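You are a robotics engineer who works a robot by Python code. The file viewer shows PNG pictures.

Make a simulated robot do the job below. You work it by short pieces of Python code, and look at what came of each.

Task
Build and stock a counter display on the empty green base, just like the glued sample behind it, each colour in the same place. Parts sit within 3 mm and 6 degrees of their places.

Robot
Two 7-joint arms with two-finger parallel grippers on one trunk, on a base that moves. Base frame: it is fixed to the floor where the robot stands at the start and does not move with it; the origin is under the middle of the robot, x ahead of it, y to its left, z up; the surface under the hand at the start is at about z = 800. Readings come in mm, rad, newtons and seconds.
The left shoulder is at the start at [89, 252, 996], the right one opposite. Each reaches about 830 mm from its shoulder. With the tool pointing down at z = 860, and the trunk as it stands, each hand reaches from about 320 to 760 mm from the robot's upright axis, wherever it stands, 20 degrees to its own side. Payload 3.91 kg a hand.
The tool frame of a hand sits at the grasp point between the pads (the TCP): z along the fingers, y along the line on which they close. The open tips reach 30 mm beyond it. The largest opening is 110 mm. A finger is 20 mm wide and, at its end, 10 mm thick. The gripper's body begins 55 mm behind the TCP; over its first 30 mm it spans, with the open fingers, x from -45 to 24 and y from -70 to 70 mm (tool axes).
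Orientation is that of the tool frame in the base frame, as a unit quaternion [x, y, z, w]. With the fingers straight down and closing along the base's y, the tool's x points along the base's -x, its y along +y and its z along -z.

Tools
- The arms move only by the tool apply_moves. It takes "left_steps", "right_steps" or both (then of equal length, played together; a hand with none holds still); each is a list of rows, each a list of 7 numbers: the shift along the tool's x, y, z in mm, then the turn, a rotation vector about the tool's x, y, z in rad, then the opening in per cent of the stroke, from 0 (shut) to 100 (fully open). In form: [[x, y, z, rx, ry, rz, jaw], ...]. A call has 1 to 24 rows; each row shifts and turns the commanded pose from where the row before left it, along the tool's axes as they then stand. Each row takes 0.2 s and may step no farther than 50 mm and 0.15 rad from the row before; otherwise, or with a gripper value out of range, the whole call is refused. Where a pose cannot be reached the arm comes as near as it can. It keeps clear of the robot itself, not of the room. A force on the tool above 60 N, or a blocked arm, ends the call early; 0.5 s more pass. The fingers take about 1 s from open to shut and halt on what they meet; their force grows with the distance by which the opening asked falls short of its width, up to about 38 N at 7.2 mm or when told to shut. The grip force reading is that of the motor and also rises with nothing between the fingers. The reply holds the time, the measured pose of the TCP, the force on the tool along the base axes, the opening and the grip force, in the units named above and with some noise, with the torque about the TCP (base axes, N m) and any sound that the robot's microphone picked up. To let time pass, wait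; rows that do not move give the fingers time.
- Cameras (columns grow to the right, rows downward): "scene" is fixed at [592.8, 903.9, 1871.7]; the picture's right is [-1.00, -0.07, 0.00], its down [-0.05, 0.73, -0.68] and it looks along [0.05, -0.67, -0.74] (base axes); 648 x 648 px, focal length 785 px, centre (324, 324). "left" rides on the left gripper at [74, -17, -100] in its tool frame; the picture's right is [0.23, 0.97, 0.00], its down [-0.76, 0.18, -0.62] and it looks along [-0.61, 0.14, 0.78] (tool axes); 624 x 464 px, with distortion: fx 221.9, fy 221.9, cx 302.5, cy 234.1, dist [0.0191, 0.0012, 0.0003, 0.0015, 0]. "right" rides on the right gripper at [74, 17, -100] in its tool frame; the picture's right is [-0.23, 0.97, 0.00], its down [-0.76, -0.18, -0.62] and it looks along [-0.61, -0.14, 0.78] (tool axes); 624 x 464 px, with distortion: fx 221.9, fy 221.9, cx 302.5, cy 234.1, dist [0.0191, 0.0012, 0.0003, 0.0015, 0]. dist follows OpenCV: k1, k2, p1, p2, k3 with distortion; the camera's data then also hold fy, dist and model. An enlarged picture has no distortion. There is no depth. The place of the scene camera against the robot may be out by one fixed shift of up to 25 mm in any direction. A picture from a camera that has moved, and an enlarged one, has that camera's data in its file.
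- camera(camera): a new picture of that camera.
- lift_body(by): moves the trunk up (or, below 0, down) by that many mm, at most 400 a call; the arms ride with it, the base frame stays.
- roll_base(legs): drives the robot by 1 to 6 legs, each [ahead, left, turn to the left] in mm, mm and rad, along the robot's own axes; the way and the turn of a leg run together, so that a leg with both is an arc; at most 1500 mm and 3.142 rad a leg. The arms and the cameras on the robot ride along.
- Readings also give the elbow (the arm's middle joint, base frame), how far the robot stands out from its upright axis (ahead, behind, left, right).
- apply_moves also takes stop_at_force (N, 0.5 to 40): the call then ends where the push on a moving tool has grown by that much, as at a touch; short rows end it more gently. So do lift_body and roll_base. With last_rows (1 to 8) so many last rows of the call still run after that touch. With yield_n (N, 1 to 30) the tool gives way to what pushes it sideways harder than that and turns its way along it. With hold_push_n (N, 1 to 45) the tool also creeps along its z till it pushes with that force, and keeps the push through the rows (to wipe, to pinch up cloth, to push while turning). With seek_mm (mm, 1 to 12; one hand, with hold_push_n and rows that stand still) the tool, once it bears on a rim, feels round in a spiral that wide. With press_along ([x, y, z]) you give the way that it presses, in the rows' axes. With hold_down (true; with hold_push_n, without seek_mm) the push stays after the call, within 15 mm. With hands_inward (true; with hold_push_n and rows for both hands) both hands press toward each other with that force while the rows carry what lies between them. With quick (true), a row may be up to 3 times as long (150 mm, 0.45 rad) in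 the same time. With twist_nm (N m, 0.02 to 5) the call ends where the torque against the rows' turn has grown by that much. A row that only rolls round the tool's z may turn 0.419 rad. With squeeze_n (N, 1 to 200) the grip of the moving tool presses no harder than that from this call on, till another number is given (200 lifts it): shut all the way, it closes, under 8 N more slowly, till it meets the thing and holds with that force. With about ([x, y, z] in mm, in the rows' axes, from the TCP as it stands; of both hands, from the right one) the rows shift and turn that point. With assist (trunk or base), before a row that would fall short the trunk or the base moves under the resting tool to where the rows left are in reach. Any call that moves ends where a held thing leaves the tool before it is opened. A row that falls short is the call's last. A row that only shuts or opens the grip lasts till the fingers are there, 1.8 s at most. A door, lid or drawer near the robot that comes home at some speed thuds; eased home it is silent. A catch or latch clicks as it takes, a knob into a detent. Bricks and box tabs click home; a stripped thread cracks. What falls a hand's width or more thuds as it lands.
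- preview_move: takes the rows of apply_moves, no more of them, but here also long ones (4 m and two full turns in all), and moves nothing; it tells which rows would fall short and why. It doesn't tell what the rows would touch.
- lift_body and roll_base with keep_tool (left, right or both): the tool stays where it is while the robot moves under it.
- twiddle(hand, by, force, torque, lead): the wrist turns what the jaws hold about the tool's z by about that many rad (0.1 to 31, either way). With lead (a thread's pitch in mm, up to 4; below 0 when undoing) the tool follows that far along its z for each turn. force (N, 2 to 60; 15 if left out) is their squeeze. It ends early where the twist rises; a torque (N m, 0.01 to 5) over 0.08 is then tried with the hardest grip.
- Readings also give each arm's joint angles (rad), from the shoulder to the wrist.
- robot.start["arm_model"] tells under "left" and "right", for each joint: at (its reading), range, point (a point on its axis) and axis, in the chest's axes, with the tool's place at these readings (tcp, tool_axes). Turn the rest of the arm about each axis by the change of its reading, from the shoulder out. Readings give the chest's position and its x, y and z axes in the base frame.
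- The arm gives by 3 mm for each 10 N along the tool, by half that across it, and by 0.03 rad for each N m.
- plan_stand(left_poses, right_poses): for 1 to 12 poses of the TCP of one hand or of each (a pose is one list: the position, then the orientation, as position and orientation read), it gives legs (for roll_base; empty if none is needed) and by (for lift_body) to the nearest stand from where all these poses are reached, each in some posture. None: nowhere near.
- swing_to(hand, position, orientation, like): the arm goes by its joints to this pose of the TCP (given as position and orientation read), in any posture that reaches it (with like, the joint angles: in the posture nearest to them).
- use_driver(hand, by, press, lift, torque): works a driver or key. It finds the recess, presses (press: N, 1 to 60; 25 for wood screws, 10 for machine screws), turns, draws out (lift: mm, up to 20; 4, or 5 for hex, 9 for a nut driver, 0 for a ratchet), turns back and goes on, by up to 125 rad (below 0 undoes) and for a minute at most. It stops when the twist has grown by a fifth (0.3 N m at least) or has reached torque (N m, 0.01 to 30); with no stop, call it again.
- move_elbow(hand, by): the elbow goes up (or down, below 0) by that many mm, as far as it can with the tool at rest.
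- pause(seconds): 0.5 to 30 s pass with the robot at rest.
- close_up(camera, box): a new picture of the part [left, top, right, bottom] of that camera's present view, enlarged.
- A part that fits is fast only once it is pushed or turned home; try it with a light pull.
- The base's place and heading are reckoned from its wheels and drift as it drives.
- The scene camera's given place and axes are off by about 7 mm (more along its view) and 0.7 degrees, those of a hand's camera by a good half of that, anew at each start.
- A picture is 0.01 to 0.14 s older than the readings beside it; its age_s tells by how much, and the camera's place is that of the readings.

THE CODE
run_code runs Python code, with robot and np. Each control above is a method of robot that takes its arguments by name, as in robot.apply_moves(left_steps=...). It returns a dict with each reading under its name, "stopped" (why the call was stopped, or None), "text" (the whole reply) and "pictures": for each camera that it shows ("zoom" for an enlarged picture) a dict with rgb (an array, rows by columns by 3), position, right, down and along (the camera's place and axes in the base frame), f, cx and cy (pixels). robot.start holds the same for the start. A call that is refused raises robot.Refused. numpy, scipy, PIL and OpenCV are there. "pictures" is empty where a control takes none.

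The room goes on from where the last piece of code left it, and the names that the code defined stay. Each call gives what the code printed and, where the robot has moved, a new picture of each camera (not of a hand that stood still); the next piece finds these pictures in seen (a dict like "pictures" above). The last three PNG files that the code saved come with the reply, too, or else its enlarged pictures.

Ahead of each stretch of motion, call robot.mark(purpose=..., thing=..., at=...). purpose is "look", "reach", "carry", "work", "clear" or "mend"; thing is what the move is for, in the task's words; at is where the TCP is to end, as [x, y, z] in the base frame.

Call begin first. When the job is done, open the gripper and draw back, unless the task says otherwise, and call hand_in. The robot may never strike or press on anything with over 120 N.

Request:
begin()

```text
The code runs in /workdir/runs/start0.
time: 0.0
left_position: [353.8, 248.4, 1099.3]
left_orientation: [0.0, 1.0, -0.001, 0.0]
left_wrist_force: [-0.6, 0.3, 0.2]
left_moment: [0.0, 0.0, 0.0]
left_grip_width: 109.9
left_grasp_force: 0.0
left_joint angles: [2.876, 0.929, -1.377, 2.004, 2.313, -2.011, 1.292]
left_elbow: [262.0, 500.5, 1138.2]
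right_position: [358.6, -69.6, 1101.8]
right_orientation: [0.0, 1.0, 0.0, 0.0]
right_wrist_force: [0.3, -0.3, 0.1]
right_moment: [0.0, 0.03, -0.01]
right_grip_width: 110.0
right_grasp_force: 0.0
right_joint angles: [2.641, 0.353, -1.1, 1.824, -0.953, 2.011, -1.426]
right_elbow: [374.5, -340.8, 1147.4]
trunk travel left (down, up): [-255.0, 259.0]
robot x, y, heading: [2.5, -0.2, -0.001]
stands out: [445.0, 321.0, 571.0, 411.0]
chest position: [70.7, -0.3, 1006.7]
chest axes: [[0.8095, 0.0, -0.5872], [0.0, 1.0, 0.0], [0.5872, 0.0, 0.8095]]
at 0 s; pictures: scene, right, left
```

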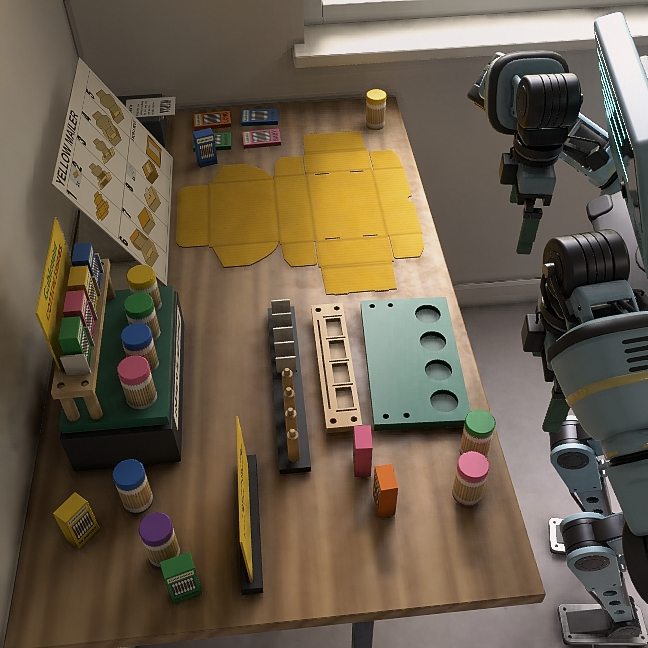

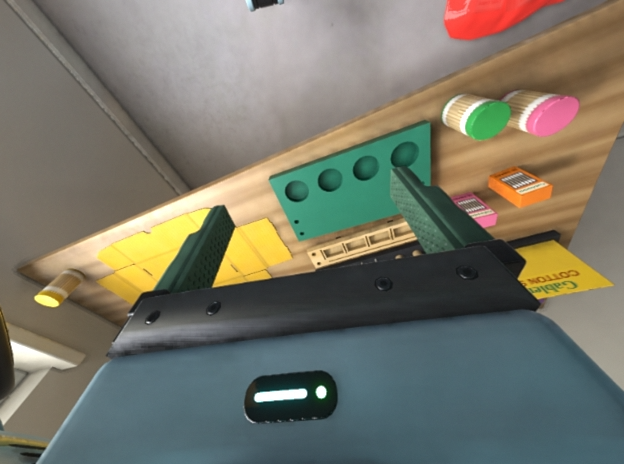

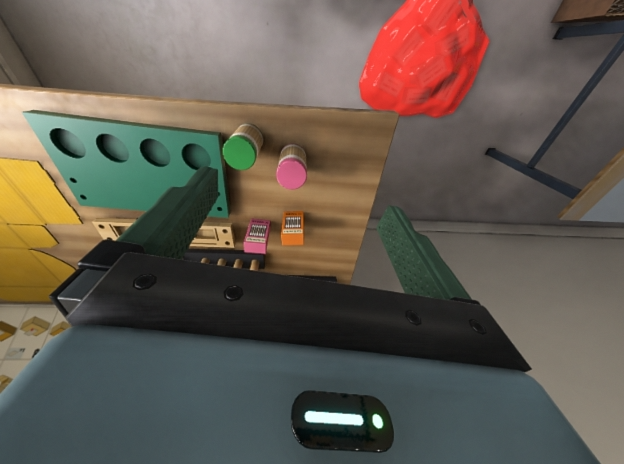

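```python
import numpy as np, cv2, json
from PIL import Image
print(robot.start.keys())
for k,v in robot.start['pictures'].items():
    print(k, {a:b for a,b in v.items() if a!='rgb'})
print(json.dumps(robot.start['arm_model']))
r=robot.close_up(camera='scene', box=[20,200,230,480])
print(r['text']); print({a:b for a,b in r['pictures']['zoom'].items() if a!='rgb'}, r['pictures']['zoom']['rgb'].shape)
r2=robot.close_up(camera='scene', box=[250,280,500,530])
r3=robot.close_up(camera='scene', box=[30,400,280,630])
```

```text
dict_keys(['stopped', 'text', 'time', 'left_position', 'left_orientation', 'left_wrist_force', 'left_moment', 'left_grip_width', 'left_grasp_force', 'left_joint angles', 'left_elbow', 'right_position', 'right_orientation', 'right_wrist_force', 'right_moment', 'right_grip_width', 'right_grasp_force', 'right_joint angles', 'right_elbow', 'trunk travel left (down, up)', 'robot x, y, heading', 'stands out', 'chest position', 'chest axes', 'pictures', 'arm_model'])
scene {'position': array([ 592.8,  903.9, 1871.7]), 'right': array([-0.9973, -0.0731,  0.    ]), 'down': array([-0.0538,  0.7347, -0.6762]), 'along': array([ 0.0494, -0.6744, -0.7367]), 'f': 784.7, 'cx': 324.0, 'cy': 324.0, 'age_s': 0.021}
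right {'position': array([ 285. ,  -51.8, 1202.4]), 'right': array([ 2.263e-01,  9.741e-01, -2.000e-04]), 'down': array([ 0.7614, -0.1768,  0.6238]), 'along': array([ 0.6075, -0.1413, -0.7816]), 'f': 221.9, 'cx': 302.5, 'cy': 234.1, 'fy': 221.9, 'dist': array([0.0191, 0.0012, 0.0003, 0.0015, 0.    ]), 'model': 'radial', 'age_s': 0.023}
left {'position': array([ 280.3,  231.9, 1199.1]), 'right': array([-0.2276,  0.9738, -0.0023]), 'down': array([0.7621, 0.1796, 0.6221]), 'along': array([ 0.6061,  0.1398, -0.783 ]), 'f': 221.9, 'cx': 302.5, 'cy': 234.1, 'fy': 221.9, 'dist': array([0.0191, 0.0012, 0.0003, 0.0015, 0.    ]), 'model': 'radial', 'age_s': 0.035}
{"left": {"at": [2.87683, 0.92834, -1.37706, 2.00399, 2.31308, -2.0101, 1.29172], "range": [[-1.15192, 2.96706], [-0.40143, 2.56563], [-2.56563, 2.56563], [0.03491, 2.51327], [-2.86234, 2.86234], [-2.00713, 2.00713], [-3.00197, 3.00197]], "point": [[20.0, 182.0, 0.0], [20.0, 252.0, 0.0], [35.7, 331.9, 57.7], [72.8, 500.8, 216.7], [72.6, 429.7, 290.9], [62.6, 248.0, 393.5], [94.9, 248.0, 349.0]], "axis": [[0.0, -1.0, 0.0], [-0.9652, 0.0, 0.2617], [-0.1568, -0.8006, -0.5783], [0.9874, -0.1153, -0.1081], [0.0478, 0.8697, -0.4912], [-0.7784, -0.2757, -0.5639], [-0.5868, 0.0006, 0.8097]], "slides": [false, false, false, false, false, false, false], "tcp": [174.1, 247.9, 239.7], "tool_axes": [[-0.8097, -0.0003, -0.5868], [0.0001, 1.0, -0.0007], [0.5868, -0.0006, -0.8097]]}, "right": {"at": [2.64121, 0.35238, -1.09938, 1.82335, -0.9533, 2.00975, -1.42611], "range": [[-1.15192, 2.96706], [-0.40143, 2.56563], [-2.56563, 2.56563], [0.03491, 2.51327], [-2.86234, 2.86234], [-2.00713, 2.00713], [-3.00197, 3.00197]], "point": [[20.0, -182.0, 0.0], [20.0, -252.0, 0.0], [65.0, -286.5, 82.2], [162.3, -341.8, 288.7], [138.6, -257.5, 342.4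], [64.3, -70.3, 398.1], [96.7, -70.4, 353.6]], "axis": [[0.0, -1.0, 0.0], [0.8774, 0.0, -0.4798], [0.4503, -0.3452, 0.8235], [-0.8569, -0.4263, 0.2899], [-0.3555, 0.8959, 0.2664], [-0.8005, -0.1447, -0.5816], [0.5879, -0.0006, -0.809]], "slides": [false, false, false, false, false, false, false], "tcp": [176.0, -70.4, 244.4], "tool_axes": [[-0.809, -0.0005, -0.5879], [-0.0001, 1.0, -0.0008], [0.5879, -0.0006, -0.809]]}}
2.31 times; it has an f, cx and cy of its own
{'position': array([ 592.8,  903.9, 1871.7]), 'right': array([-0.9973, -0.0731,  0.    ]), 'down': array([-0.0538,  0.7347, -0.6762]), 'along': array([ 0.0494, -0.6744, -0.7367]), 'f': 1816.0, 'cx': 749.8, 'cy': 287.0, 'age_s': 0.021} (648, 648, 3)
at 0 s; pictures: 002_zoom.png, 003_zoom.png, 004_zoom.png
```

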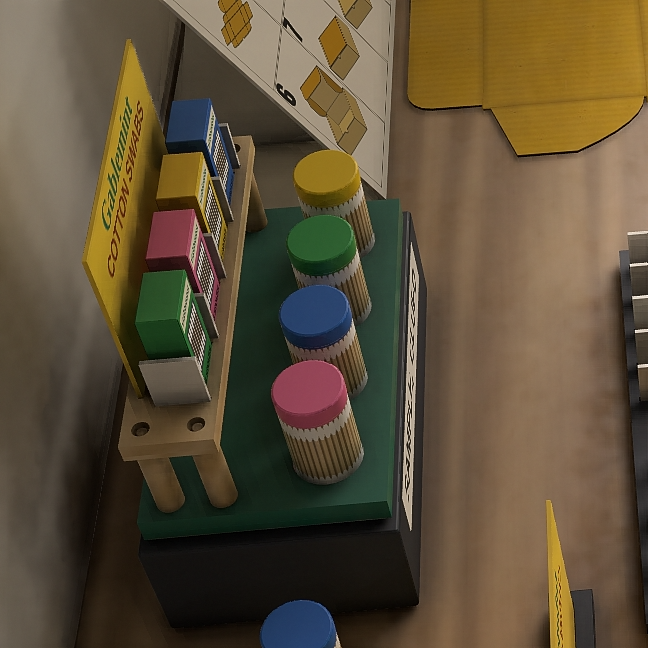

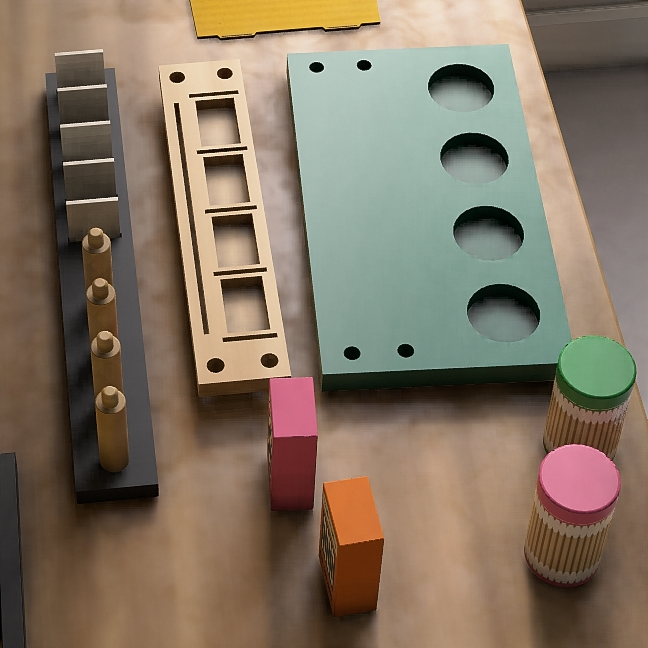

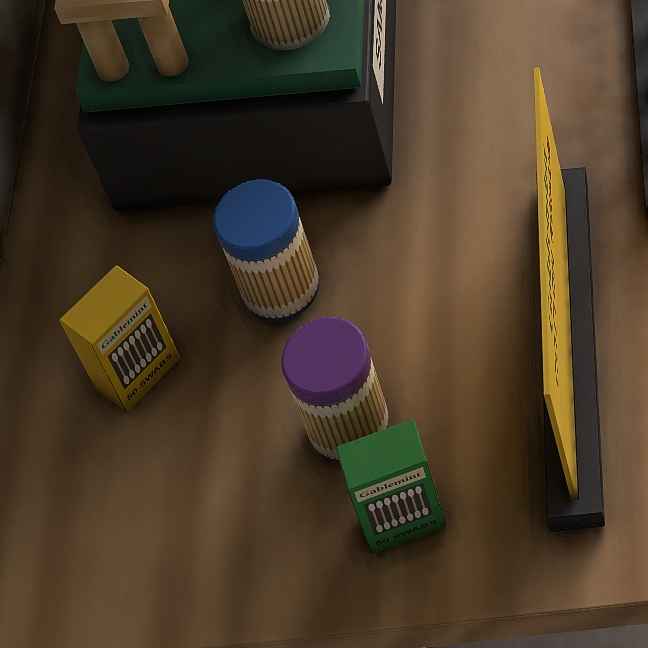

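```python
Z={}
def zoom(name, box, cam='scene'):
    r=robot.close_up(camera=cam, box=box)
    Z[name]=r['pictures']['zoom']
    return Z[name]
zoom('far',[160,70,400,200])
zoom('s1',[40,320,160,440])
zoom('s2',[40,220,160,340])
```

```text
at 0 s; pictures: 005_zoom.png, 006_zoom.png, 007_zoom.png
```

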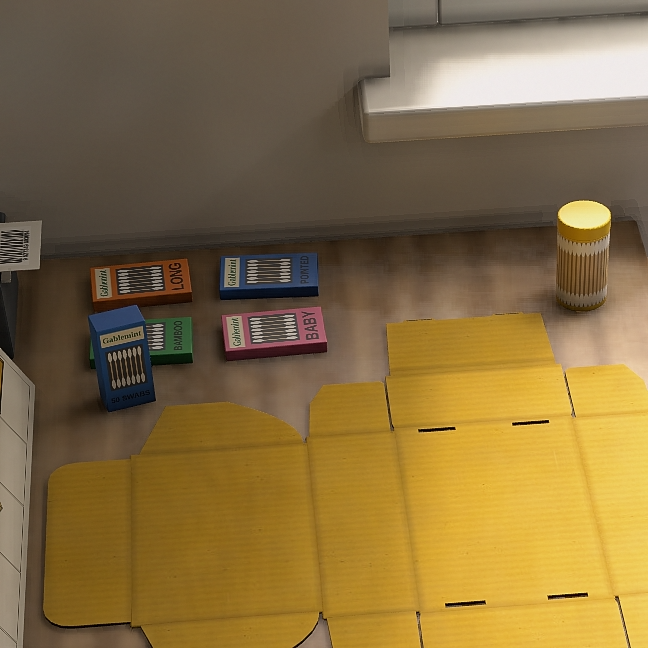

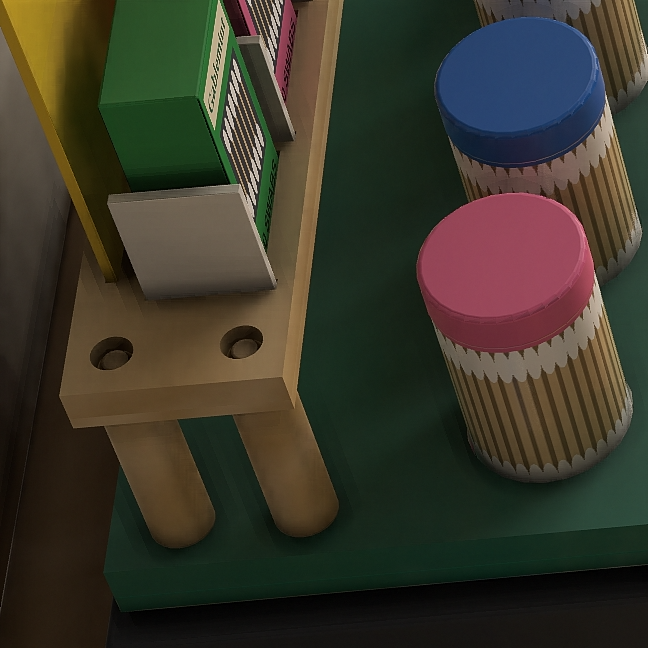

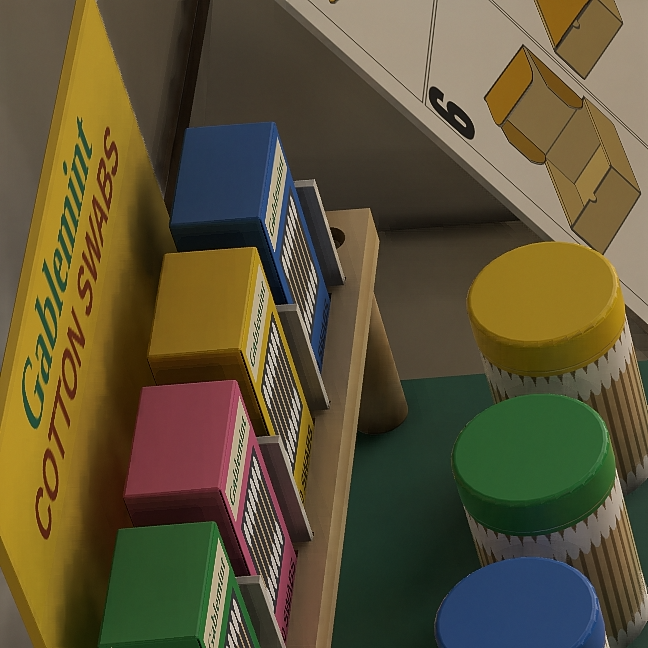

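```python
zoom('rack1',[255,285,365,395])
zoom('rack2',[260,360,380,480])
zoom('base',[350,290,490,440])
```

```text
at 0 s; pictures: 008_zoom.png, 009_zoom.png, 010_zoom.png
```

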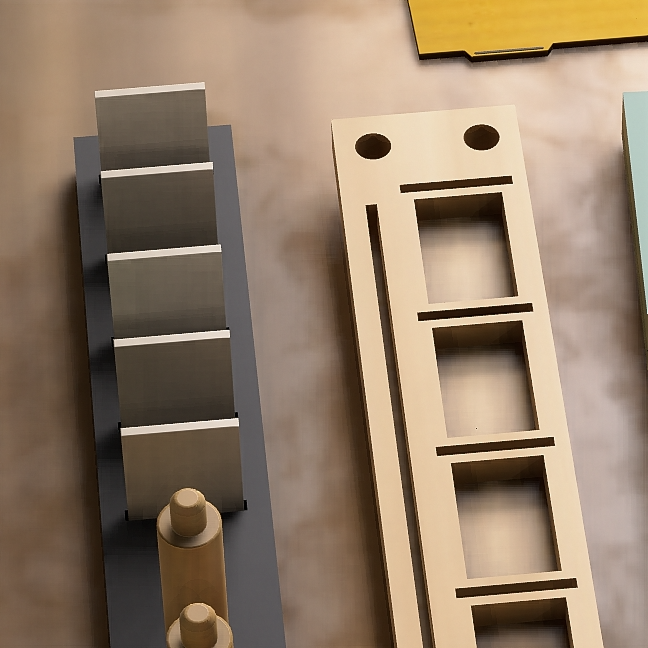

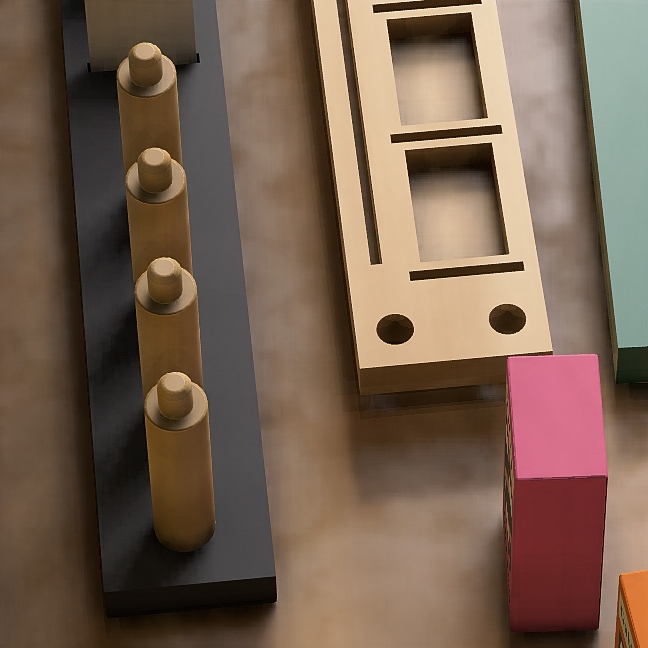

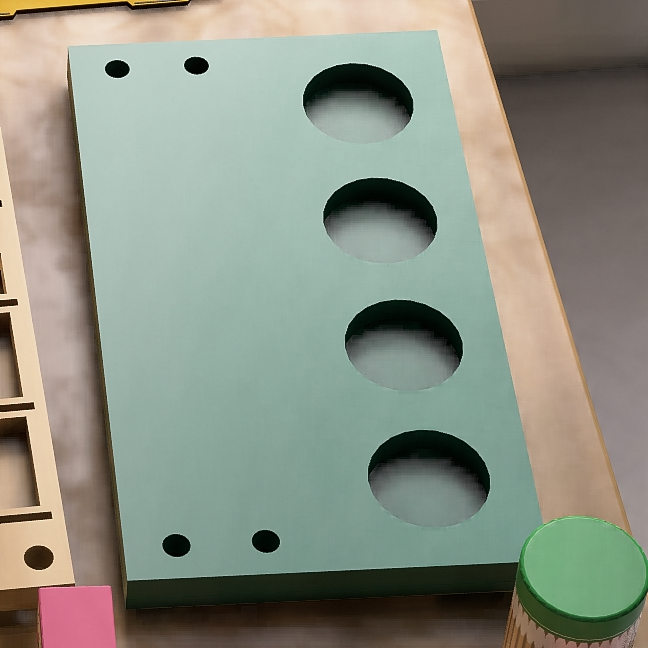

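```python
def ray(p,u,v):
    if 'dist' in p and p.get('dist') is not None and np.any(np.array(p['dist'])!=0):
        K=np.array([[p['f'],0,p['cx']],[0,p.get('fy',p['f']),p['cy']],[0,0,1]],float)
        x,y=cv2.undistortPoints(np.array([[[u,v]]],float),K,np.array(p['dist'],float))[0,0]
    else:
        x=(u-p['cx'])/p['f']; y=(v-p['cy'])/p['f']
    d=np.array(p['right'])*x+np.array(p['down'])*y+np.array(p['along'])
    return np.array(p['position'],float), d/np.linalg.norm(d)
def onz(p,u,v,z):
    o,d=ray(p,u,v); return o+d*(z-o[2])/d[2]
def proj(p,X):
    X=np.atleast_2d(np.array(X,float))-np.array(p['position'])
    c=np.stack([X@p['right'],X@p['down'],X@p['along']],1)
    K=np.array([[p['f'],0,p['cx']],[0,p.get('fy',p['f']),p['cy']],[0,0,1]],float)
    dist=np.array(p['dist'],float) if 'dist' in p else np.zeros(5)
    return cv2.projectPoints(c,np.zeros(3),np.zeros(3),K,dist)[0][:,0]
def tri(obs):
    A=np.zeros((3,3));b=np.zeros(3);R=[]
    for p,u,v in obs:
        o,d=ray(p,u,v);M=np.eye(3)-np.outer(d,d);A+=M;b+=M@o;R.append((o,M))
    X=np.linalg.solve(A,b)
    return X,[float(np.linalg.norm(M@(X-o))) for o,M in R]
np.set_printoptions(precision=1,suppress=True,linewidth=160)
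a=zoom('L0a',[10,90,170,250],'left'); print({k:v for k,v in a.items() if k!='rgb'}, a['rgb'].shape)
zoom('L0b',[170,110,330,290],'left')
zoom('R0a',[260,110,440,280],'right')
```

```text
{'position': array([ 280.3,  231.9, 1199.1]), 'right': array([-0.2,  1. , -0. ]), 'down': array([0.8, 0.2, 0.6]), 'along': array([ 0.6,  0.1, -0.8]), 'f': 643.7, 'cx': 906.1, 'cy': 412.6, 'age_s': 0.035} (458, 624, 3)
at 0 s; pictures: 011_zoom.png, 012_zoom.png, 013_zoom.png
```

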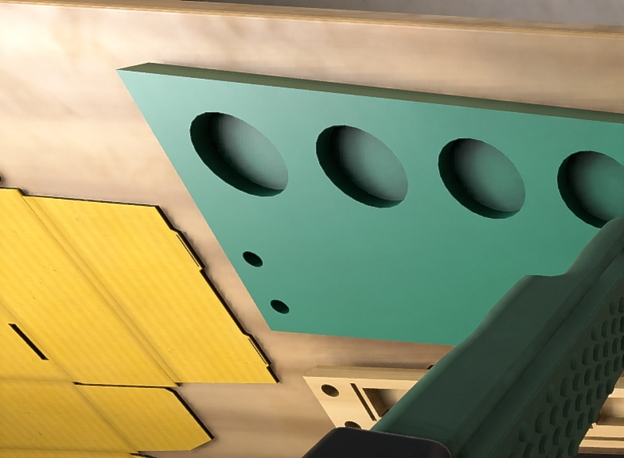

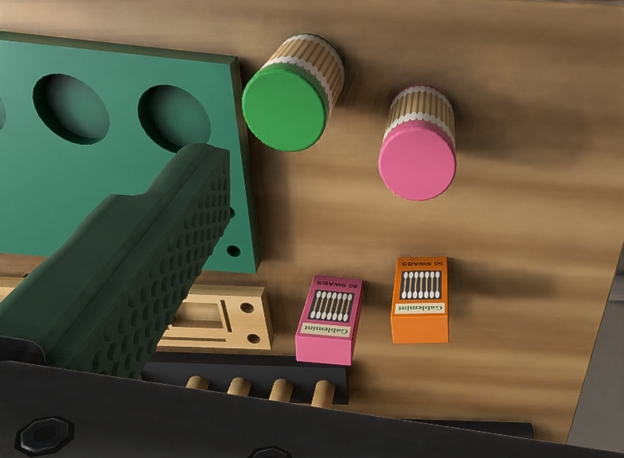

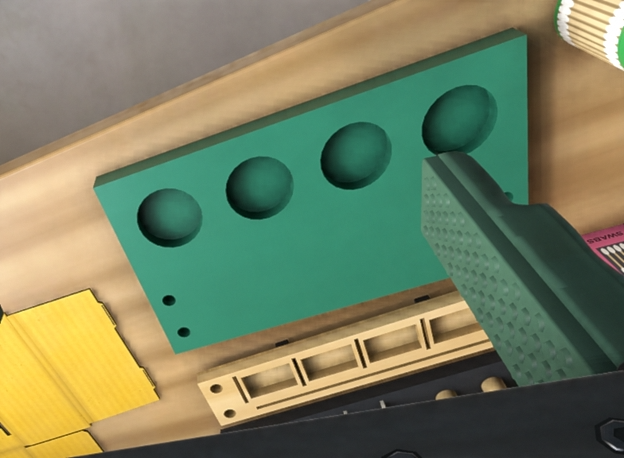

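```python
np.set_printoptions(precision=2,suppress=True,linewidth=160)
B=Z['base'];L=Z['L0a'];R_=Z['R0a'];Lb=Z['L0b']
pts={
'base_front_right':[(B,437,31),(L,117,69),(R_,94,186)],
'base_back_right':[(B,68,45),(L,272,331),(R_,176,353)],
'h_fr':[(B,196,65.5),(L,252.5,259),(R_,168.5,300)],
'h_br':[(B,117,69),(L,279.5,306.5),(R_,183.5,332)],
'h_bl':[(B,176.5,545.5),(Lb,233.5,251)],
'base_back_left':[(B,127,580),(Lb,255,273)],
'base_front_left':[(Lb,232,57),(R_,527,35)],
'w1':[(B,358,103),(L,239,154),(R_,169.5,217.5)],
'w2':[(B,380,220),(L,362,166.5),(R_,260,187.5)],
'w3':[(B,404,345),(L,482,178),(R_,356,155.5)],
'w4':[(B,429,478),(Lb,174,118),(R_,459,120)],
'd_fr':[(Z['rack1'],481.5,137),(L,329.5,390.5),(R_,216,388.5)],
'd_br':[(Z['rack1'],373,146),(R_,229.5,413)],
'd_fl':[(Z['rack2'],507,319),(Lb,247,307.5)],
'd_bl':[(Z['rack2'],395,329),(Lb,253.5,338.5)],
}
for k,o in pts.items():
    X,e=tri(o); s=''
    if len(o)==3:
        X2,e2=tri(o[1:]); s=f' hands only {X2} {np.round(e2,1)}'
    print(k,X,np.round(e,1),s)
```

```text
base_front_right [ 440.41 -150.2   822.49] [6.4 5.  1.6]  hands only [ 438.71 -149.46  830.11] [0.2 0.2]
base_back_right [ 599.85 -132.08  819.98] [6.1 5.4 0.8]  hands only [ 595.71 -131.44  827.45] [1.4 1.4]
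h_fr [ 544.65 -124.56  820.06] [6.8 5.3 1.6]  hands only [ 541.62 -124.39  827.61] [0.6 0.6]
h_br [ 578.57 -120.56  819.58] [6.8 5.4 1.6]  hands only [ 574.99 -120.42  827.22] [0.7 0.7]
h_bl [549.2  126.68 812.7 ] [6.1 6.1] 
base_back_left [567.68 143.4  811.48] [6.1 6.1] 
base_front_left [406.02 122.36 821.46] [3.4 3.4] 
w1 [ 475.33 -106.84  820.37] [6.7 5.4 1.8]  hands only [ 472.91 -106.56  828.65] [0. 0.]
w2 [467.7  -41.81 818.89] [6.7 5.6 1.9]  hands only [465.49 -42.49 827.39] [0.2 0.2]
w3 [459.93  23.23 816.95] [6.7 5.5 2.4]  hands only [458.16  21.51 825.35] [0.5 0.5]
w4 [451.86  88.5  814.96] [6.4 5.6 2.5]  hands only [449.96  85.88 823.92] [0.6 0.6]
d_fr [ 643.74 -106.89  822.76] [6.9 5.7 1.3]  hands only [ 639.02 -106.84  830.55] [1. 1.]
d_br [ 678.67 -100.14  817.78] [3.7 3.7] 
d_fl [601.57 138.9  816.39] [6. 6.] 
d_bl [635.33 145.19 816.69] [6.1 6.1]
at 0 s; pictures: none, as the robot has not moved
```

```python
zoom('goodsA',[45,450,165,570])
zoom('goodsB',[120,500,230,610])
zoom('header',[160,405,360,605])
```

```text
at 0 s; pictures: 014_zoom.png, 015_zoom.png, 016_zoom.png
```

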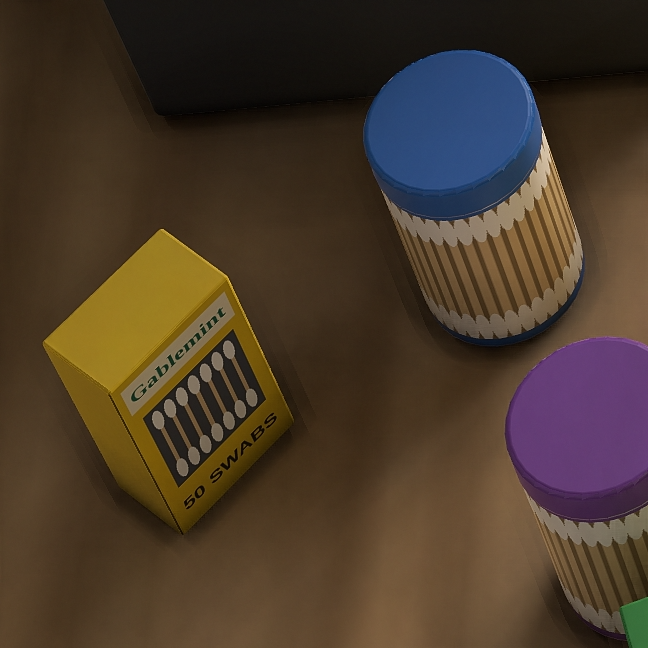

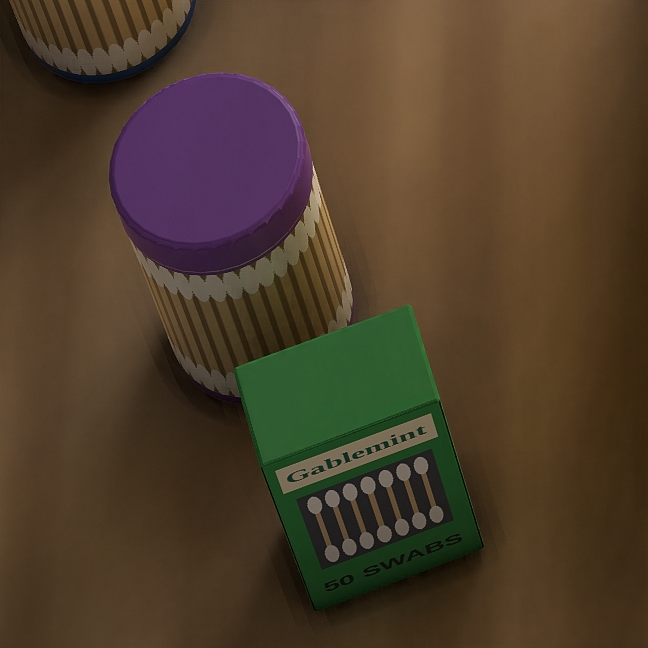

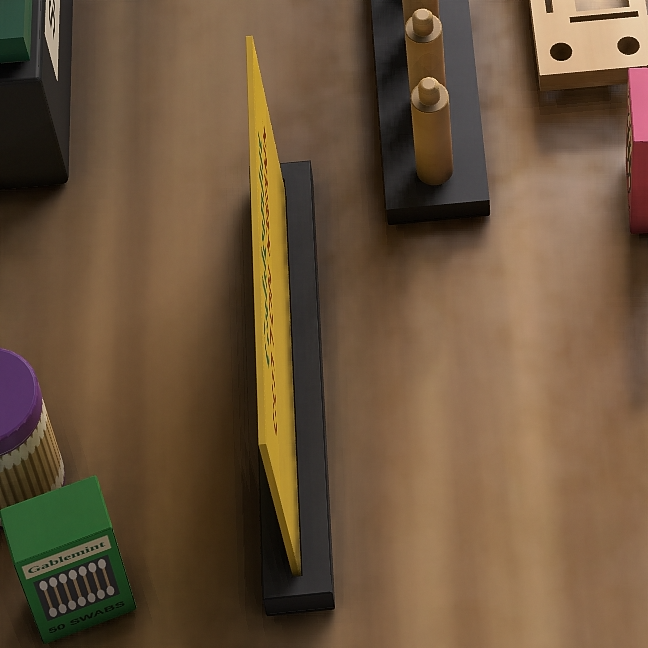

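```python
zoom('goodsC',[330,415,440,525])
zoom('goodsD',[420,400,530,510])
zoom('blue',[160,95,270,205])
```

```text
at 0 s; pictures: 017_zoom.png, 018_zoom.png, 019_zoom.png
```

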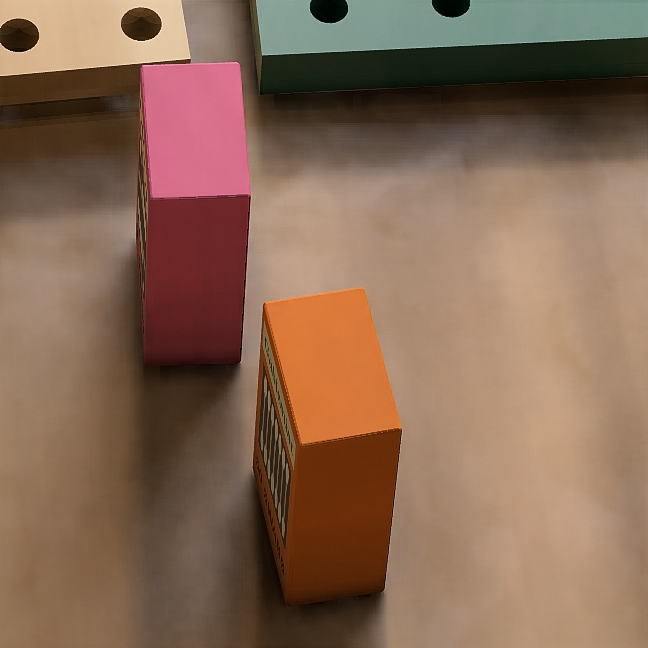

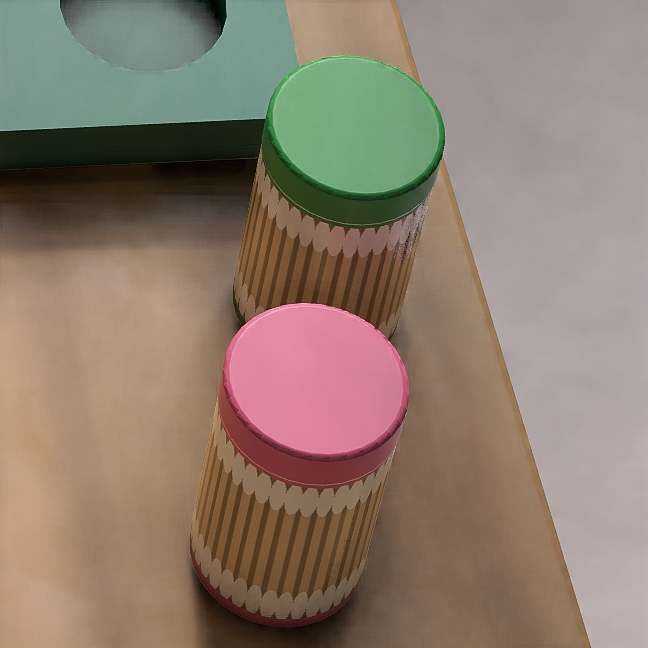

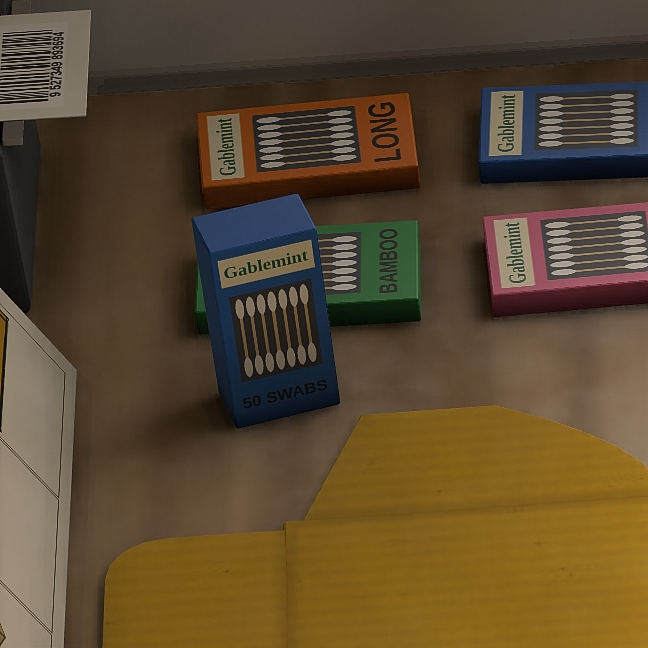

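```python
zoom('ytub',[325,70,435,180])
zoom('R0b',[300,205,420,285],'right')
zoom('L0c',[200,195,320,285],'left')
```

```text
at 0 s; pictures: 020_zoom.png, 021_zoom.png, 022_zoom.png
```

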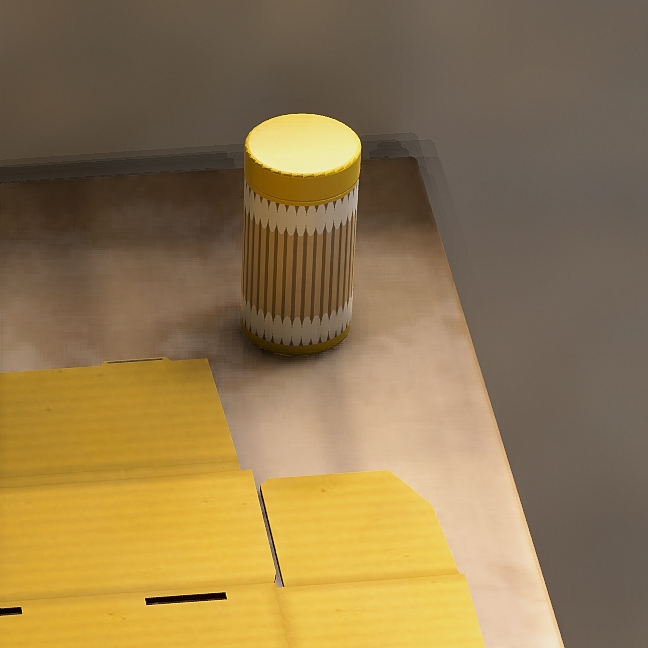

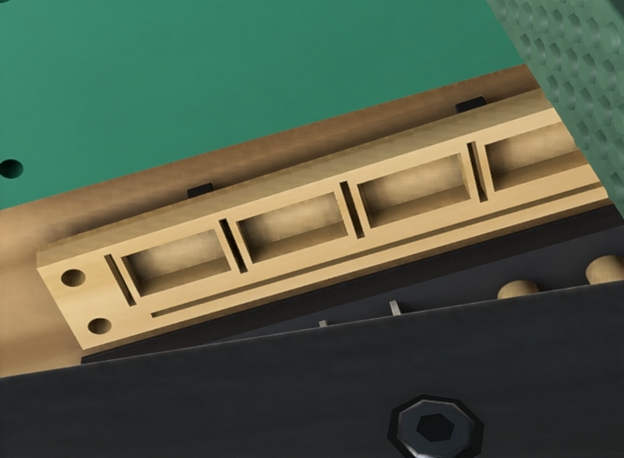

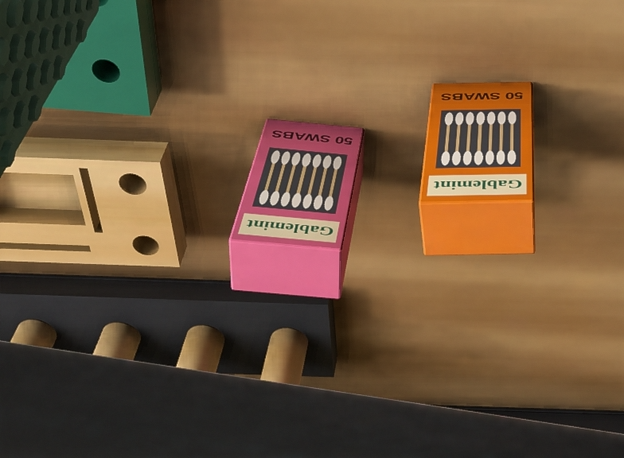

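```python
from scipy.optimize import least_squares
from scipy.spatial.transform import Rotation as Rot
for k in Z: Z[k]['cam']='left' if k.startswith('L') else 'right' if k.startswith('R') else 'scene'
CAL={c:np.zeros(6) for c in ['scene','left','right']}
def cor(p,cal=None):
    c=(CAL if cal is None else cal)[p['cam']]
    R=np.stack([p['right'],p['down'],p['along']],1)
    u,_,vt=np.linalg.svd(R);R=u@vt
    q={k:v for k,v in p.items()}
    q['position']=np.array(p['position'])+R@c[:3]
    R2=R@Rot.from_rotvec(c[3:]).as_matrix()
    q['right'],q['down'],q['along']=R2.T
    return q
OBS={}
def add(name,img,u,v): OBS.setdefault(name,{})[img]=(u,v)
for n,l in {
'b_fr':[('base',437,31),('L0a',117,69),('R0a',94,186)],
'b_br':[('base',68,45),('L0a',272,331),('R0a',176,353)],
'h_fr':[('base',196,65.5),('L0a',252.5,259),('R0a',168.5,300)],
'h_br':[('base',117,69),('L0a',279.5,306.5),('R0a',183.5,332),('R0b',10.5,169)],
'h_bl':[('base',176.5,545.5),('L0b',233.5,251),('L0c',105.5,71)],
'h_fl':[('base',266,541)],
'b_bl':[('base',127,580),('L0b',255,273),('L0c',150,115)],
'b_fl':[('L0b',232,57),('R0a',527,35)],
'w1':[('base',358,103),('L0a',239,154),('R0a',169.5,217.5)],
'w2':[('base',380,220),('L0a',362,166.5),('R0a',260,187.5)],
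'w3':[('base',404,345),('L0a',482,178),('R0a',356,155.5)],
'w4':[('base',429,478),('L0b',174,118),('R0a',459,120)],
'd_fr':[('rack1',481.5,137),('L0a',329.5,390.5),('R0b',73,278)],
'd_br':[('rack1',373,146),('R0b',99.5,326)],
'd_fl':[('rack2',507,319),('L0c',132,184)],
'd_bl':[('rack2',395,329),('L0c',145.5,245)],
'dc_fr':[('rack1',514,105),('R0b',37,267)],
'dc_br':[('rack1',331,120),('R0b',83,350)],
'dc_fl':[('goodsC',190,59),('L0c',161,161)],
'dc_bl':[('rack2',360,368),('L0c',179,266)],
'pk1':[('goodsC',141,65),('L0c',232,289)],
'pk2':[('goodsC',239,62),('L0c',230,237)],
'pk3':[('goodsC',250,195),('L0c',341,247)],
'pk4':[('goodsC',150,198),('L0c',339,298)],
'pkb':[('goodsC',241,362),('L0c',363,128)],
'or1':[('goodsC',264,302),('L0c',424,254)],
'or2':[('goodsC',364,288),('L0c',420,202)],
'or3':[('goodsC',401,428),('L0c',533,201)],
'or4':[('goodsC',301,444),('L0c',534,253)],
'orb':[('goodsC',385,590),('L0c',533,83)],
'tub_g':[('goodsD',355,126),('L0b',284,110)],
'tub_p':[('goodsD',316,381),('L0b',417,165)],
}.items():
    for o in l: add(n,*o)
GROUPS=[['b_fr','b_br','h_fr','h_br','h_bl','h_fl','b_bl','b_fl','w1','w2','w3','w4'],
 ['d_fr','d_br','d_fl','d_bl','dc_fr','dc_br','dc_fl','dc_bl'],['pk1','pk2','pk3','pk4','or1','or2','or3','or4'],['pkb','orb'],['tub_g','tub_p']]
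PT={}
EXTRA=[]
def ba(verbose=True,sig=0.8):
    names=list(OBS); cams=['scene','left','right']
    x0=[CAL[c]*np.array([1,1,1,1000,1000,1000]) for c in cams]
    for n in names:
        if n in PT: x0.append(PT[n]); continue
        o=[(cor(Z[i]),*uv) for i,uv in OBS[n].items()]
        x0.append(tri(o)[0] if len(o)>1 else onz(*o[0],825))
    x0=np.concatenate(x0)
    byimg={}
    for j,n in enumerate(names):
        for i,uv in OBS[n].items(): byimg.setdefault(i,[]).append((j,uv))
    def f(x,detail=False):
        cal={c:x[6*i:6*i+6]*np.array([1,1,1,.001,.001,.001]) for i,c in enumerate(cams)}
        P=x[18:].reshape(-1,3); r=[];det=[]
        for i,l in byimg.items():
            js=[a for a,_ in l]; e=proj(cor(Z[i],cal),P[js])-np.array([b for _,b in l])
            d=np.linalg.norm(P[js]-Z[i]['position'],axis=1)
            s=np.hypot(sig,0.25*Z[i]['f']/d)
            r.append((e/s[:,None]).ravel())
            if detail: det+=[(names[j],i,ee*dd/Z[i]['f']) for j,ee,dd in zip(js,e,d)]
        r.append(x[0:3]/16);r.append(x[3:6]/10)
        for o in (6,12): r.append(x[o:o+3]/3);r.append(x[o+3:o+6]/5.5)
        D=dict(zip(names,P))
        for g in GROUPS:
            z=np.array([D[n][2] for n in g if n in D]); r.append((z-z.mean())/0.15)
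        for e in EXTRA: r.append(np.atleast_1d(e(D,cal)))
        if detail: return cal,D,det
        return np.concatenate(r)
    s=least_squares(f,x0,loss='soft_l1',f_scale=2)
    cal,D,det=f(s.x,True); CAL.update(cal); PT.update(D)
    cov=np.linalg.pinv(s.jac.T@s.jac); sd=np.sqrt(np.diag(cov))
    global SD; SD=dict(zip(names,sd[18:].reshape(-1,3)))
    print('cost',s.cost,'n',len(s.fun)-len(x0))
    for i,c in enumerate(cams): print(c,s.x[6*i:6*i+6],'+-',sd[6*i:6*i+6])
    print('worst',[(a,b,np.round(e,1).tolist()) for a,b,e in sorted(det,key=lambda t:-np.linalg.norm(t[2]))[:6]])
    if verbose:
        for n in names: print(n,PT[n],SD[n])
ba()
```

```text
cost 32.302514500933455 n 86
scene [ 8.73 -9.51 11.27 -1.91 -6.27  5.25] +- [ 6.74  4.97 12.55  3.01  4.07  3.52]
left [1.39 0.25 3.05 1.19 3.47 6.88] +- [2.69 2.37 2.58 3.28 3.33 3.45]
right [-1.53  0.56 -2.58  5.62  2.26 -3.04] +- [2.86 2.41 2.55 3.77 4.83 4.04]
worst [('b_fl', 'L0b', [-1.2, 3.3]), ('b_fl', 'R0a', [0.3, -1.8]), ('w4', 'R0a', [-0.1, 1.1]), ('b_br', 'R0a', [-0.2, 0.9]), ('b_br', 'L0a', [-0.5, -0.7]), ('b_br', 'base', [-0.1, 0.7])]
b_fr [ 441.31 -153.38  817.35] [3.36 4.26 5.41]
b_br [ 600.41 -133.61  817.36] [4.79 4.2  5.41]
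h_fr [ 545.11 -125.96  817.34] [4.22 4.06 5.41]
h_br [ 579.02 -121.8   817.35] [4.56 4.05 5.41]
h_bl [548.45 127.17 817.37] [4.14 2.63 5.41]
h_fl [514.3  122.87 817.34] [3.81 2.63 5.41]
b_bl [566.31 144.36 817.33] [4.32 2.67 5.41]
b_fl [405.99 125.35 817.31] [3.12 2.58 5.41]
w1 [ 475.82 -108.52  817.34] [3.58 3.84 5.41]
w2 [467.78 -42.59 817.34] [3.45 3.27 5.41]
w3 [459.52  23.21 817.33] [3.34 2.83 5.41]
w4 [451.09  88.76 817.32] [3.26 2.59 5.41]
d_fr [ 643.69 -107.75  821.24] [5.2  4.   5.39]
d_br [ 677.17 -101.58  821.22] [5.56 4.01 5.39]
d_fl [600.21 139.03 821.22] [4.65 2.72 5.39]
d_bl [633.59 145.08 821.21] [5.01 2.78 5.39]
dc_fr [ 634.12 -122.27  821.2 ] [5.11 4.13 5.39]
dc_br [ 691.29 -112.06  821.22] [5.72 4.13 5.39]
dc_fl [585.95 150.15 821.21] [4.5  2.71 5.39]
dc_bl [643.04 159.86 821.2 ] [5.12 2.82 5.39]
pk1 [598.64 190.78 875.2 ] [4.62 2.81 4.8 ]
pk2 [572.97 188.18 875.17] [4.35 2.76 4.8 ]
pk3 [568.8  229.04 875.17] [4.32 2.93 4.8 ]
pk4 [594.38 231.62 875.2 ] [4.59 2.98 4.8 ]
pkb [568.49 229.35 796.55] [4.36 2.99 5.65]
or1 [564.56 260.23 875.19] [4.29 3.11 4.8 ]
or2 [539.82 254.51 875.22] [4.04 3.04 4.8 ]
or3 [530.21 294.12 875.25] [3.98 3.31 4.8 ]
or4 [554.49 300.21 875.25] [4.22 3.38 4.8 ]
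orb [529.54 294.76 796.62] [4.02 3.36 5.65]
tub_g [405.63 171.57 878.75] [2.88 2.54 4.85]
tub_p [420.17 249.97 878.76] [3.02 2.89 4.85]
at 0 s; pictures: none, as the robot has not moved
```

```python
del OBS['b_fl']['L0b']; ba(False)
np.set_printoptions(precision=1,suppress=True,linewidth=160)
def S(img,u,v,z): return onz(cor(Z[img]),u,v,z)
def height(img,top,bot,z0):
    # vertical edge: bottom at z0
    Bp=S(img,*bot,z0); o,d=ray(cor(Z[img]),*top)
    t=((Bp-o)[:2]@d[:2])/(d[:2]@d[:2]); X=o+t*d
    return Bp,X
zt=PT['pkb'][2]; zb=PT['w1'][2]; zd=PT['d_fr'][2]
print('table',zt,'base',zb,'deck',zd)
print('base edge',height('base',(127,580),(128,608),zt))
print('rack edge',height('rack2',(275,576),(276,601),zt))
zr=height('rack2',(275,576),(276,601),zt)[1][2]
print('rack corners',S('rack2',275,576,zr),S('rack2',104,592,zr),S('rack1',231,125,zr),S('rack1',74,137,zr))
print('post1',height('rack2',(176,402),(184,524),zr), height('rack2',(174,383),(184,524),zr))
zs=height('rack2',(176,402),(184,524),zr)[1][2]
for uv in [(176,402),(166,288),(156,177),(147,70)]: print('shoulder',S('rack2',*uv,zs))
print('dia',np.linalg.norm(S('rack2',145,402,zs)-S('rack2',208,400,zs)),'peg',np.linalg.norm(S('rack2',157,388,zs+6)-S('rack2',191,387,zs+6)))
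print('hole deck',np.linalg.norm(S('rack2',376,329,zd)-S('rack2',414,328,zd)),'hole base',np.linalg.norm(S('base',162,546,zb)-S('base',191,545,zb)))
print('div',height('rack1',(238,426),(243,509),zr))
zv=height('rack1',(238,426),(243,509),zr)[1][2]
for q in [[(95,91),(204,82),(205,89),(96,98)],[(101,171),(212,162),(213,169),(102,178)],[(108,254),(220,244),(221,252),(108,261)],[(114,339),(229,330),(229,338),(114,347)],[(121,428),(238,418),(238,426),(121,436)]]:
    P=np.array([S('rack1',*uv,zv) for uv in q]); print('div',P.mean(0),np.linalg.norm(P[0]-P[1]),np.linalg.norm(P[1]-P[2]),np.degrees(np.arctan2(*(P[0]-P[1])[1::-1])))
# deck frame
O=np.mean([PT[k] for k in ['d_fr','d_br','d_fl','d_bl']],0); ey=(PT['d_fl']+PT['d_bl']-PT['d_fr']-PT['d_br']); ey[2]=0; ey/=np.linalg.norm(ey); ex=np.cross(ey,[0,0,1])
print('deck O',O,np.degrees(np.arctan2(ex[1],ex[0])))
def D_(img,u,v): X=S(img,u,v,zd)-O; return np.array([X@ex,X@ey])
for k in ['d_fr','d_br','d_fl','d_bl','dc_fr','dc_br','dc_fl','dc_bl']: print(k,np.array([(PT[k]-O)@ex,(PT[k]-O)@ey]))
for nm,img,q in [('slot1','rack1',[(400,185),(512,176),(513,184),(401,193)]),('slot2','rack1',[(418,313),(532,303),(533,311),(419,321)]),('slot3','rack1',[(436,447),(554,437),(555,445),(437,456)]),('slot4','rack1',[(455,589),(576,578),(578,587),(457,598)]),('slot5','rack2',[(409,271),(523,261),(524,270),(411,280)]),
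 ('pock1','rack1',[(413,200),(502,192),(517,296),(428,304)]),('pock2','rack1',[(432,329),(522,320),(538,430),(447,438)]),('pock3','rack1',[(451,463),(544,455),(561,571),(467,579)]),('pock4','rack2',[(405,151),(492,142),(509,254),(420,262)]),('hs','rack1',[(366,205),(377,204)]),('hs','rack2',[(371,265),(382,264)])]:
    print(nm,[D_(img,*uv).round(1).tolist() for uv in q])
print('deck thick',height('rack2',(360,368),(361,394),zd-14))
print('well',np.linalg.norm(S('base',368,480,zb)-S('base',490,477,zb)),'tub',np.linalg.norm(S('goodsD',220,390,878.7)-S('goodsD',410,385,878.7)))
print('header stand',height('header',(334,591),(334,609),zt)); zh=height('header',(334,591),(334,609),zt)[1][2]
print('header',height('header',(266,444),(302,574),zh)); zH=height('header',(266,444),(302,574),zh)[1][2]
print([S('header',*uv,zH) for uv in [(258,445),(266,444),(246,37),(253,36)]])
zx=PT['pk1'][2]
for nm,img,q in [('ybox','goodsA',[(43,344),(162,229),(228,276),(110,394)]),('gbox','goodsB',[(235,368),(410,305),(439,400),(263,464)]),('bbox','blue',[(192,217),(298,194),(317,229),(210,253)])]:
    P=np.array([S(img,*uv,zx) for uv in q]); e=P[0]-P[1]+P[3]-P[2]; print(nm,P.mean(0),np.linalg.norm(P[0]-P[1]),np.linalg.norm(P[1]-P[2]),'long axis',np.degrees(np.arctan2(e[1],e[0])))
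zu=PT['tub_g'][2]
print('blue tub',S('goodsA',450,121,zu),'purple',S('goodsB',208,158,zu),'yellow',S('ytub',303,143,zu))
print('table corners',S('ytub',415,157,zt),onz(cor(dict(robot.start['pictures']['scene'],cam='scene')),545,594,zt))
```

```text
cost 18.021837382060344 n 84
scene [10.6  -8.88  8.9  -0.81 -8.34  5.16] +- [ 6.62  4.9  12.33  2.99  4.    3.45]
left [ 1.39  0.14  2.27 -0.25  3.35  5.29] +- [2.67 2.37 2.43 3.25 3.28 3.35]
right [-1.35  0.64 -1.73  3.26  0.84 -1.69] +- [2.83 2.41 2.4  3.72 4.74 3.92]
worst [('b_br', 'R0a', [-0.2, 0.9]), ('b_br', 'L0a', [-0.6, -0.7]), ('b_br', 'base', [-0.1, 0.7]), ('b_bl', 'L0b', [0.5, 0.4]), ('w4', 'L0b', [-0.0, 0.7]), ('pk3', 'L0c', [-0.2, 0.6])]
table 796.9087101236993 base 817.9072048881936 deck 821.7030388802724
base edge (array([566. , 142.3, 796.9]), array([567. , 142.3, 815.2]))
rack edge (array([663.9, 226.7, 796.9]), array([663.9, 226.7, 810.5]))
rack corners [663.9 226.7 810.5] [713.  235.5 810.5] [ 725.2 -119.3  810.5] [ 774.4 -110.8  810.5]
post1 (array([692.1, 210.8, 810.5]), array([692. , 210.8, 873.2])) (array([692.1, 210.8, 810.5]), array([692.2, 210.9, 882.5]))
shoulder [692.  210.8 873.2]
shoulder [698.9 171.6 873.2]
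shoulder [706.1 131.6 873.2]
shoulder [713.   91.4 873.2]
dia 17.838446711938285 peg 9.593957183384806
hole deck 11.472852248250211 hole base 11.044845536425731
div (array([705.9,  36.7, 810.5]), array([706. ,  36.7, 848.5]))
div [746.6 -96.4 848.5] 33.76126633035284 3.051199125748632 10.36211979898295
div [740.7 -62.8 848.5] 33.822578927195615 2.953940734817805 10.157256360135815
div [734.7 -29.2 848.5] 33.59652111584468 3.2610819350858367 10.703887427029944
div [728.8   4.5 848.5] 33.887918326960175 3.1290834531788683 9.770765713569132
div [722.8  38.2 848.5] 33.91485452689463 3.0245400688582147 10.225818156900852
deck O [639.7  18.1 821.7] 10.079676804695387
d_fr [ -17.  -125.7]
d_br [  17.  -125.6]
d_fl [-17.  125.6]
d_bl [ 17.  125.7]
dc_fr [ -29.  -138.4]
dc_br [  29.1 -138.4]
dc_fl [-29.1 139. ]
dc_bl [ 28.9 138.7]
slot1 [[10.3, -108.0], [-24.7, -108.0], [-24.6, -104.6], [10.3, -104.6]]
slot2 [[10.2, -54.6], [-24.6, -54.8], [-24.5, -51.6], [10.2, -51.3]]
slot3 [[10.3, -1.5], [-24.8, -1.5], [-24.7, 1.6], [10.4, 2.0]]
slot4 [[10.5, 51.9], [-24.6, 51.7], [-24.8, 55.0], [10.2, 55.2]]
slot5 [[10.4, 104.8], [-24.7, 104.8], [-24.5, 108.2], [10.1, 108.2]]
pock1 [[6.9, -101.2], [-20.9, -101.6], [-20.4, -58.2], [6.8, -57.9]]
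pock2 [[6.6, -47.7], [-20.8, -48.3], [-20.4, -4.7], [6.7, -4.6]]
pock3 [[6.6, 5.1], [-21.0, 5.0], [-20.6, 48.7], [6.6, 48.6]]
pock4 [[6.5, 58.7], [-21.0, 58.1], [-20.8, 101.7], [6.7, 101.8]]
hs [[21.6, -100.7], [18.2, -100.8]]
hs [[21.7, 101.3], [18.3, 101.3]]
deck thick (array([643.7, 159.5, 807.7]), array([643.9, 159.5, 821.3]))
well 47.178179462481864 tub 47.473067423018826
header stand (array([714.5, 429.8, 796.9]), array([713.4, 429.5, 814.7]))
header (array([728.2, 422.9, 814.7]), array([733.1, 424.4, 936.8]))
[array([736.2, 425.1, 936.8]), array([733.1, 424.4, 936.8]), array([770.9, 228.3, 936.8]), array([767.8, 227.6, 936.8])]
ybox [994.7 358.3 875.7] 41.56996146188578 25.02167129912802 long axis 59.40908358538176
gbox [825.1 433.4 875.7] 41.27924709179962 25.0175287776995 long axis 25.949722570688728
bbox [ 971.9 -574.8  875.7] 41.34837572099789 25.149330117094674 long axis 25.395630436767476
blue tub [924.9 297.8 879. ] purple [866.1 381.4 879. ] yellow [ 592.9 -750.9  879. ]
table corners [ 545.5 -878.5  796.9] [318.1 403.2 796.9]
at 0 s; pictures: none, as the robot has not moved
```

```python
zoom('legs',[400,400,648,648])
zoom('Rtop',[200,0,330,90],'right'); Z['Rtop']['cam']='right'; Z['legs']['cam']='scene'
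def Qd(yaw):
    # tool pointing down; yaw (deg) about base z from the default pose
    return (Rot.from_euler('z',yaw,degrees=True)*Rot.from_quat([0,1,0,0]))
def pose(p,yaw): return list(map(float,p))+Qd(yaw).as_quat().tolist()
for nm,l,r in [('posts',[pose([692,211,870],10),pose([713,91,870],10),pose([545,-126,880],7),pose([514,123,880],7)],None),
  ('div',None,[pose([747,-96,860],10),pose([723,38,860],10),pose([520,105,940],7)]),
  ('ybox',[pose([995,358,870],59)],None),('btub',[pose([925,298,875],0)],None),('bbox',None,[pose([972,-575,870],25)]),('ytub',None,[pose([593,-751,875],0)]),
  ('all left',[pose([995,358,870],59),pose([925,298,875],0),pose([825,433,875],26),pose([460,23,885],97),pose([406,172,875],90)],None)]:
    kw={}
    if l: kw['left_poses']=l
    if r: kw['right_poses']=r
    print(nm,robot.plan_stand(**kw)['text'])
```

```text
posts legs: [[75.0, 0.0, 0.0], [0.0, 0.0, -0.262]]
by: 0.0
div legs: [[150.0, 0.0, 0.0], [0.0, 0.0, 0.262]]
by: 0.0
ybox legs: [[375.0, -75.0, 0.0], [0.0, 0.0, -0.262]]
by: 200.0
btub legs: [[300.0, -75.0, 0.0], [0.0, 0.0, -0.262]]
by: 100.0
bbox legs: [[375.0, -225.0, 0.0], [0.0, 0.0, 0.262]]
by: 100.0
ytub legs: [[150.0, -150.0, 0.0]]
by: 0.0
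all left legs: None
by: None
at 0 s; pictures: scene, 023_zoom.png, 024_zoom.png
```

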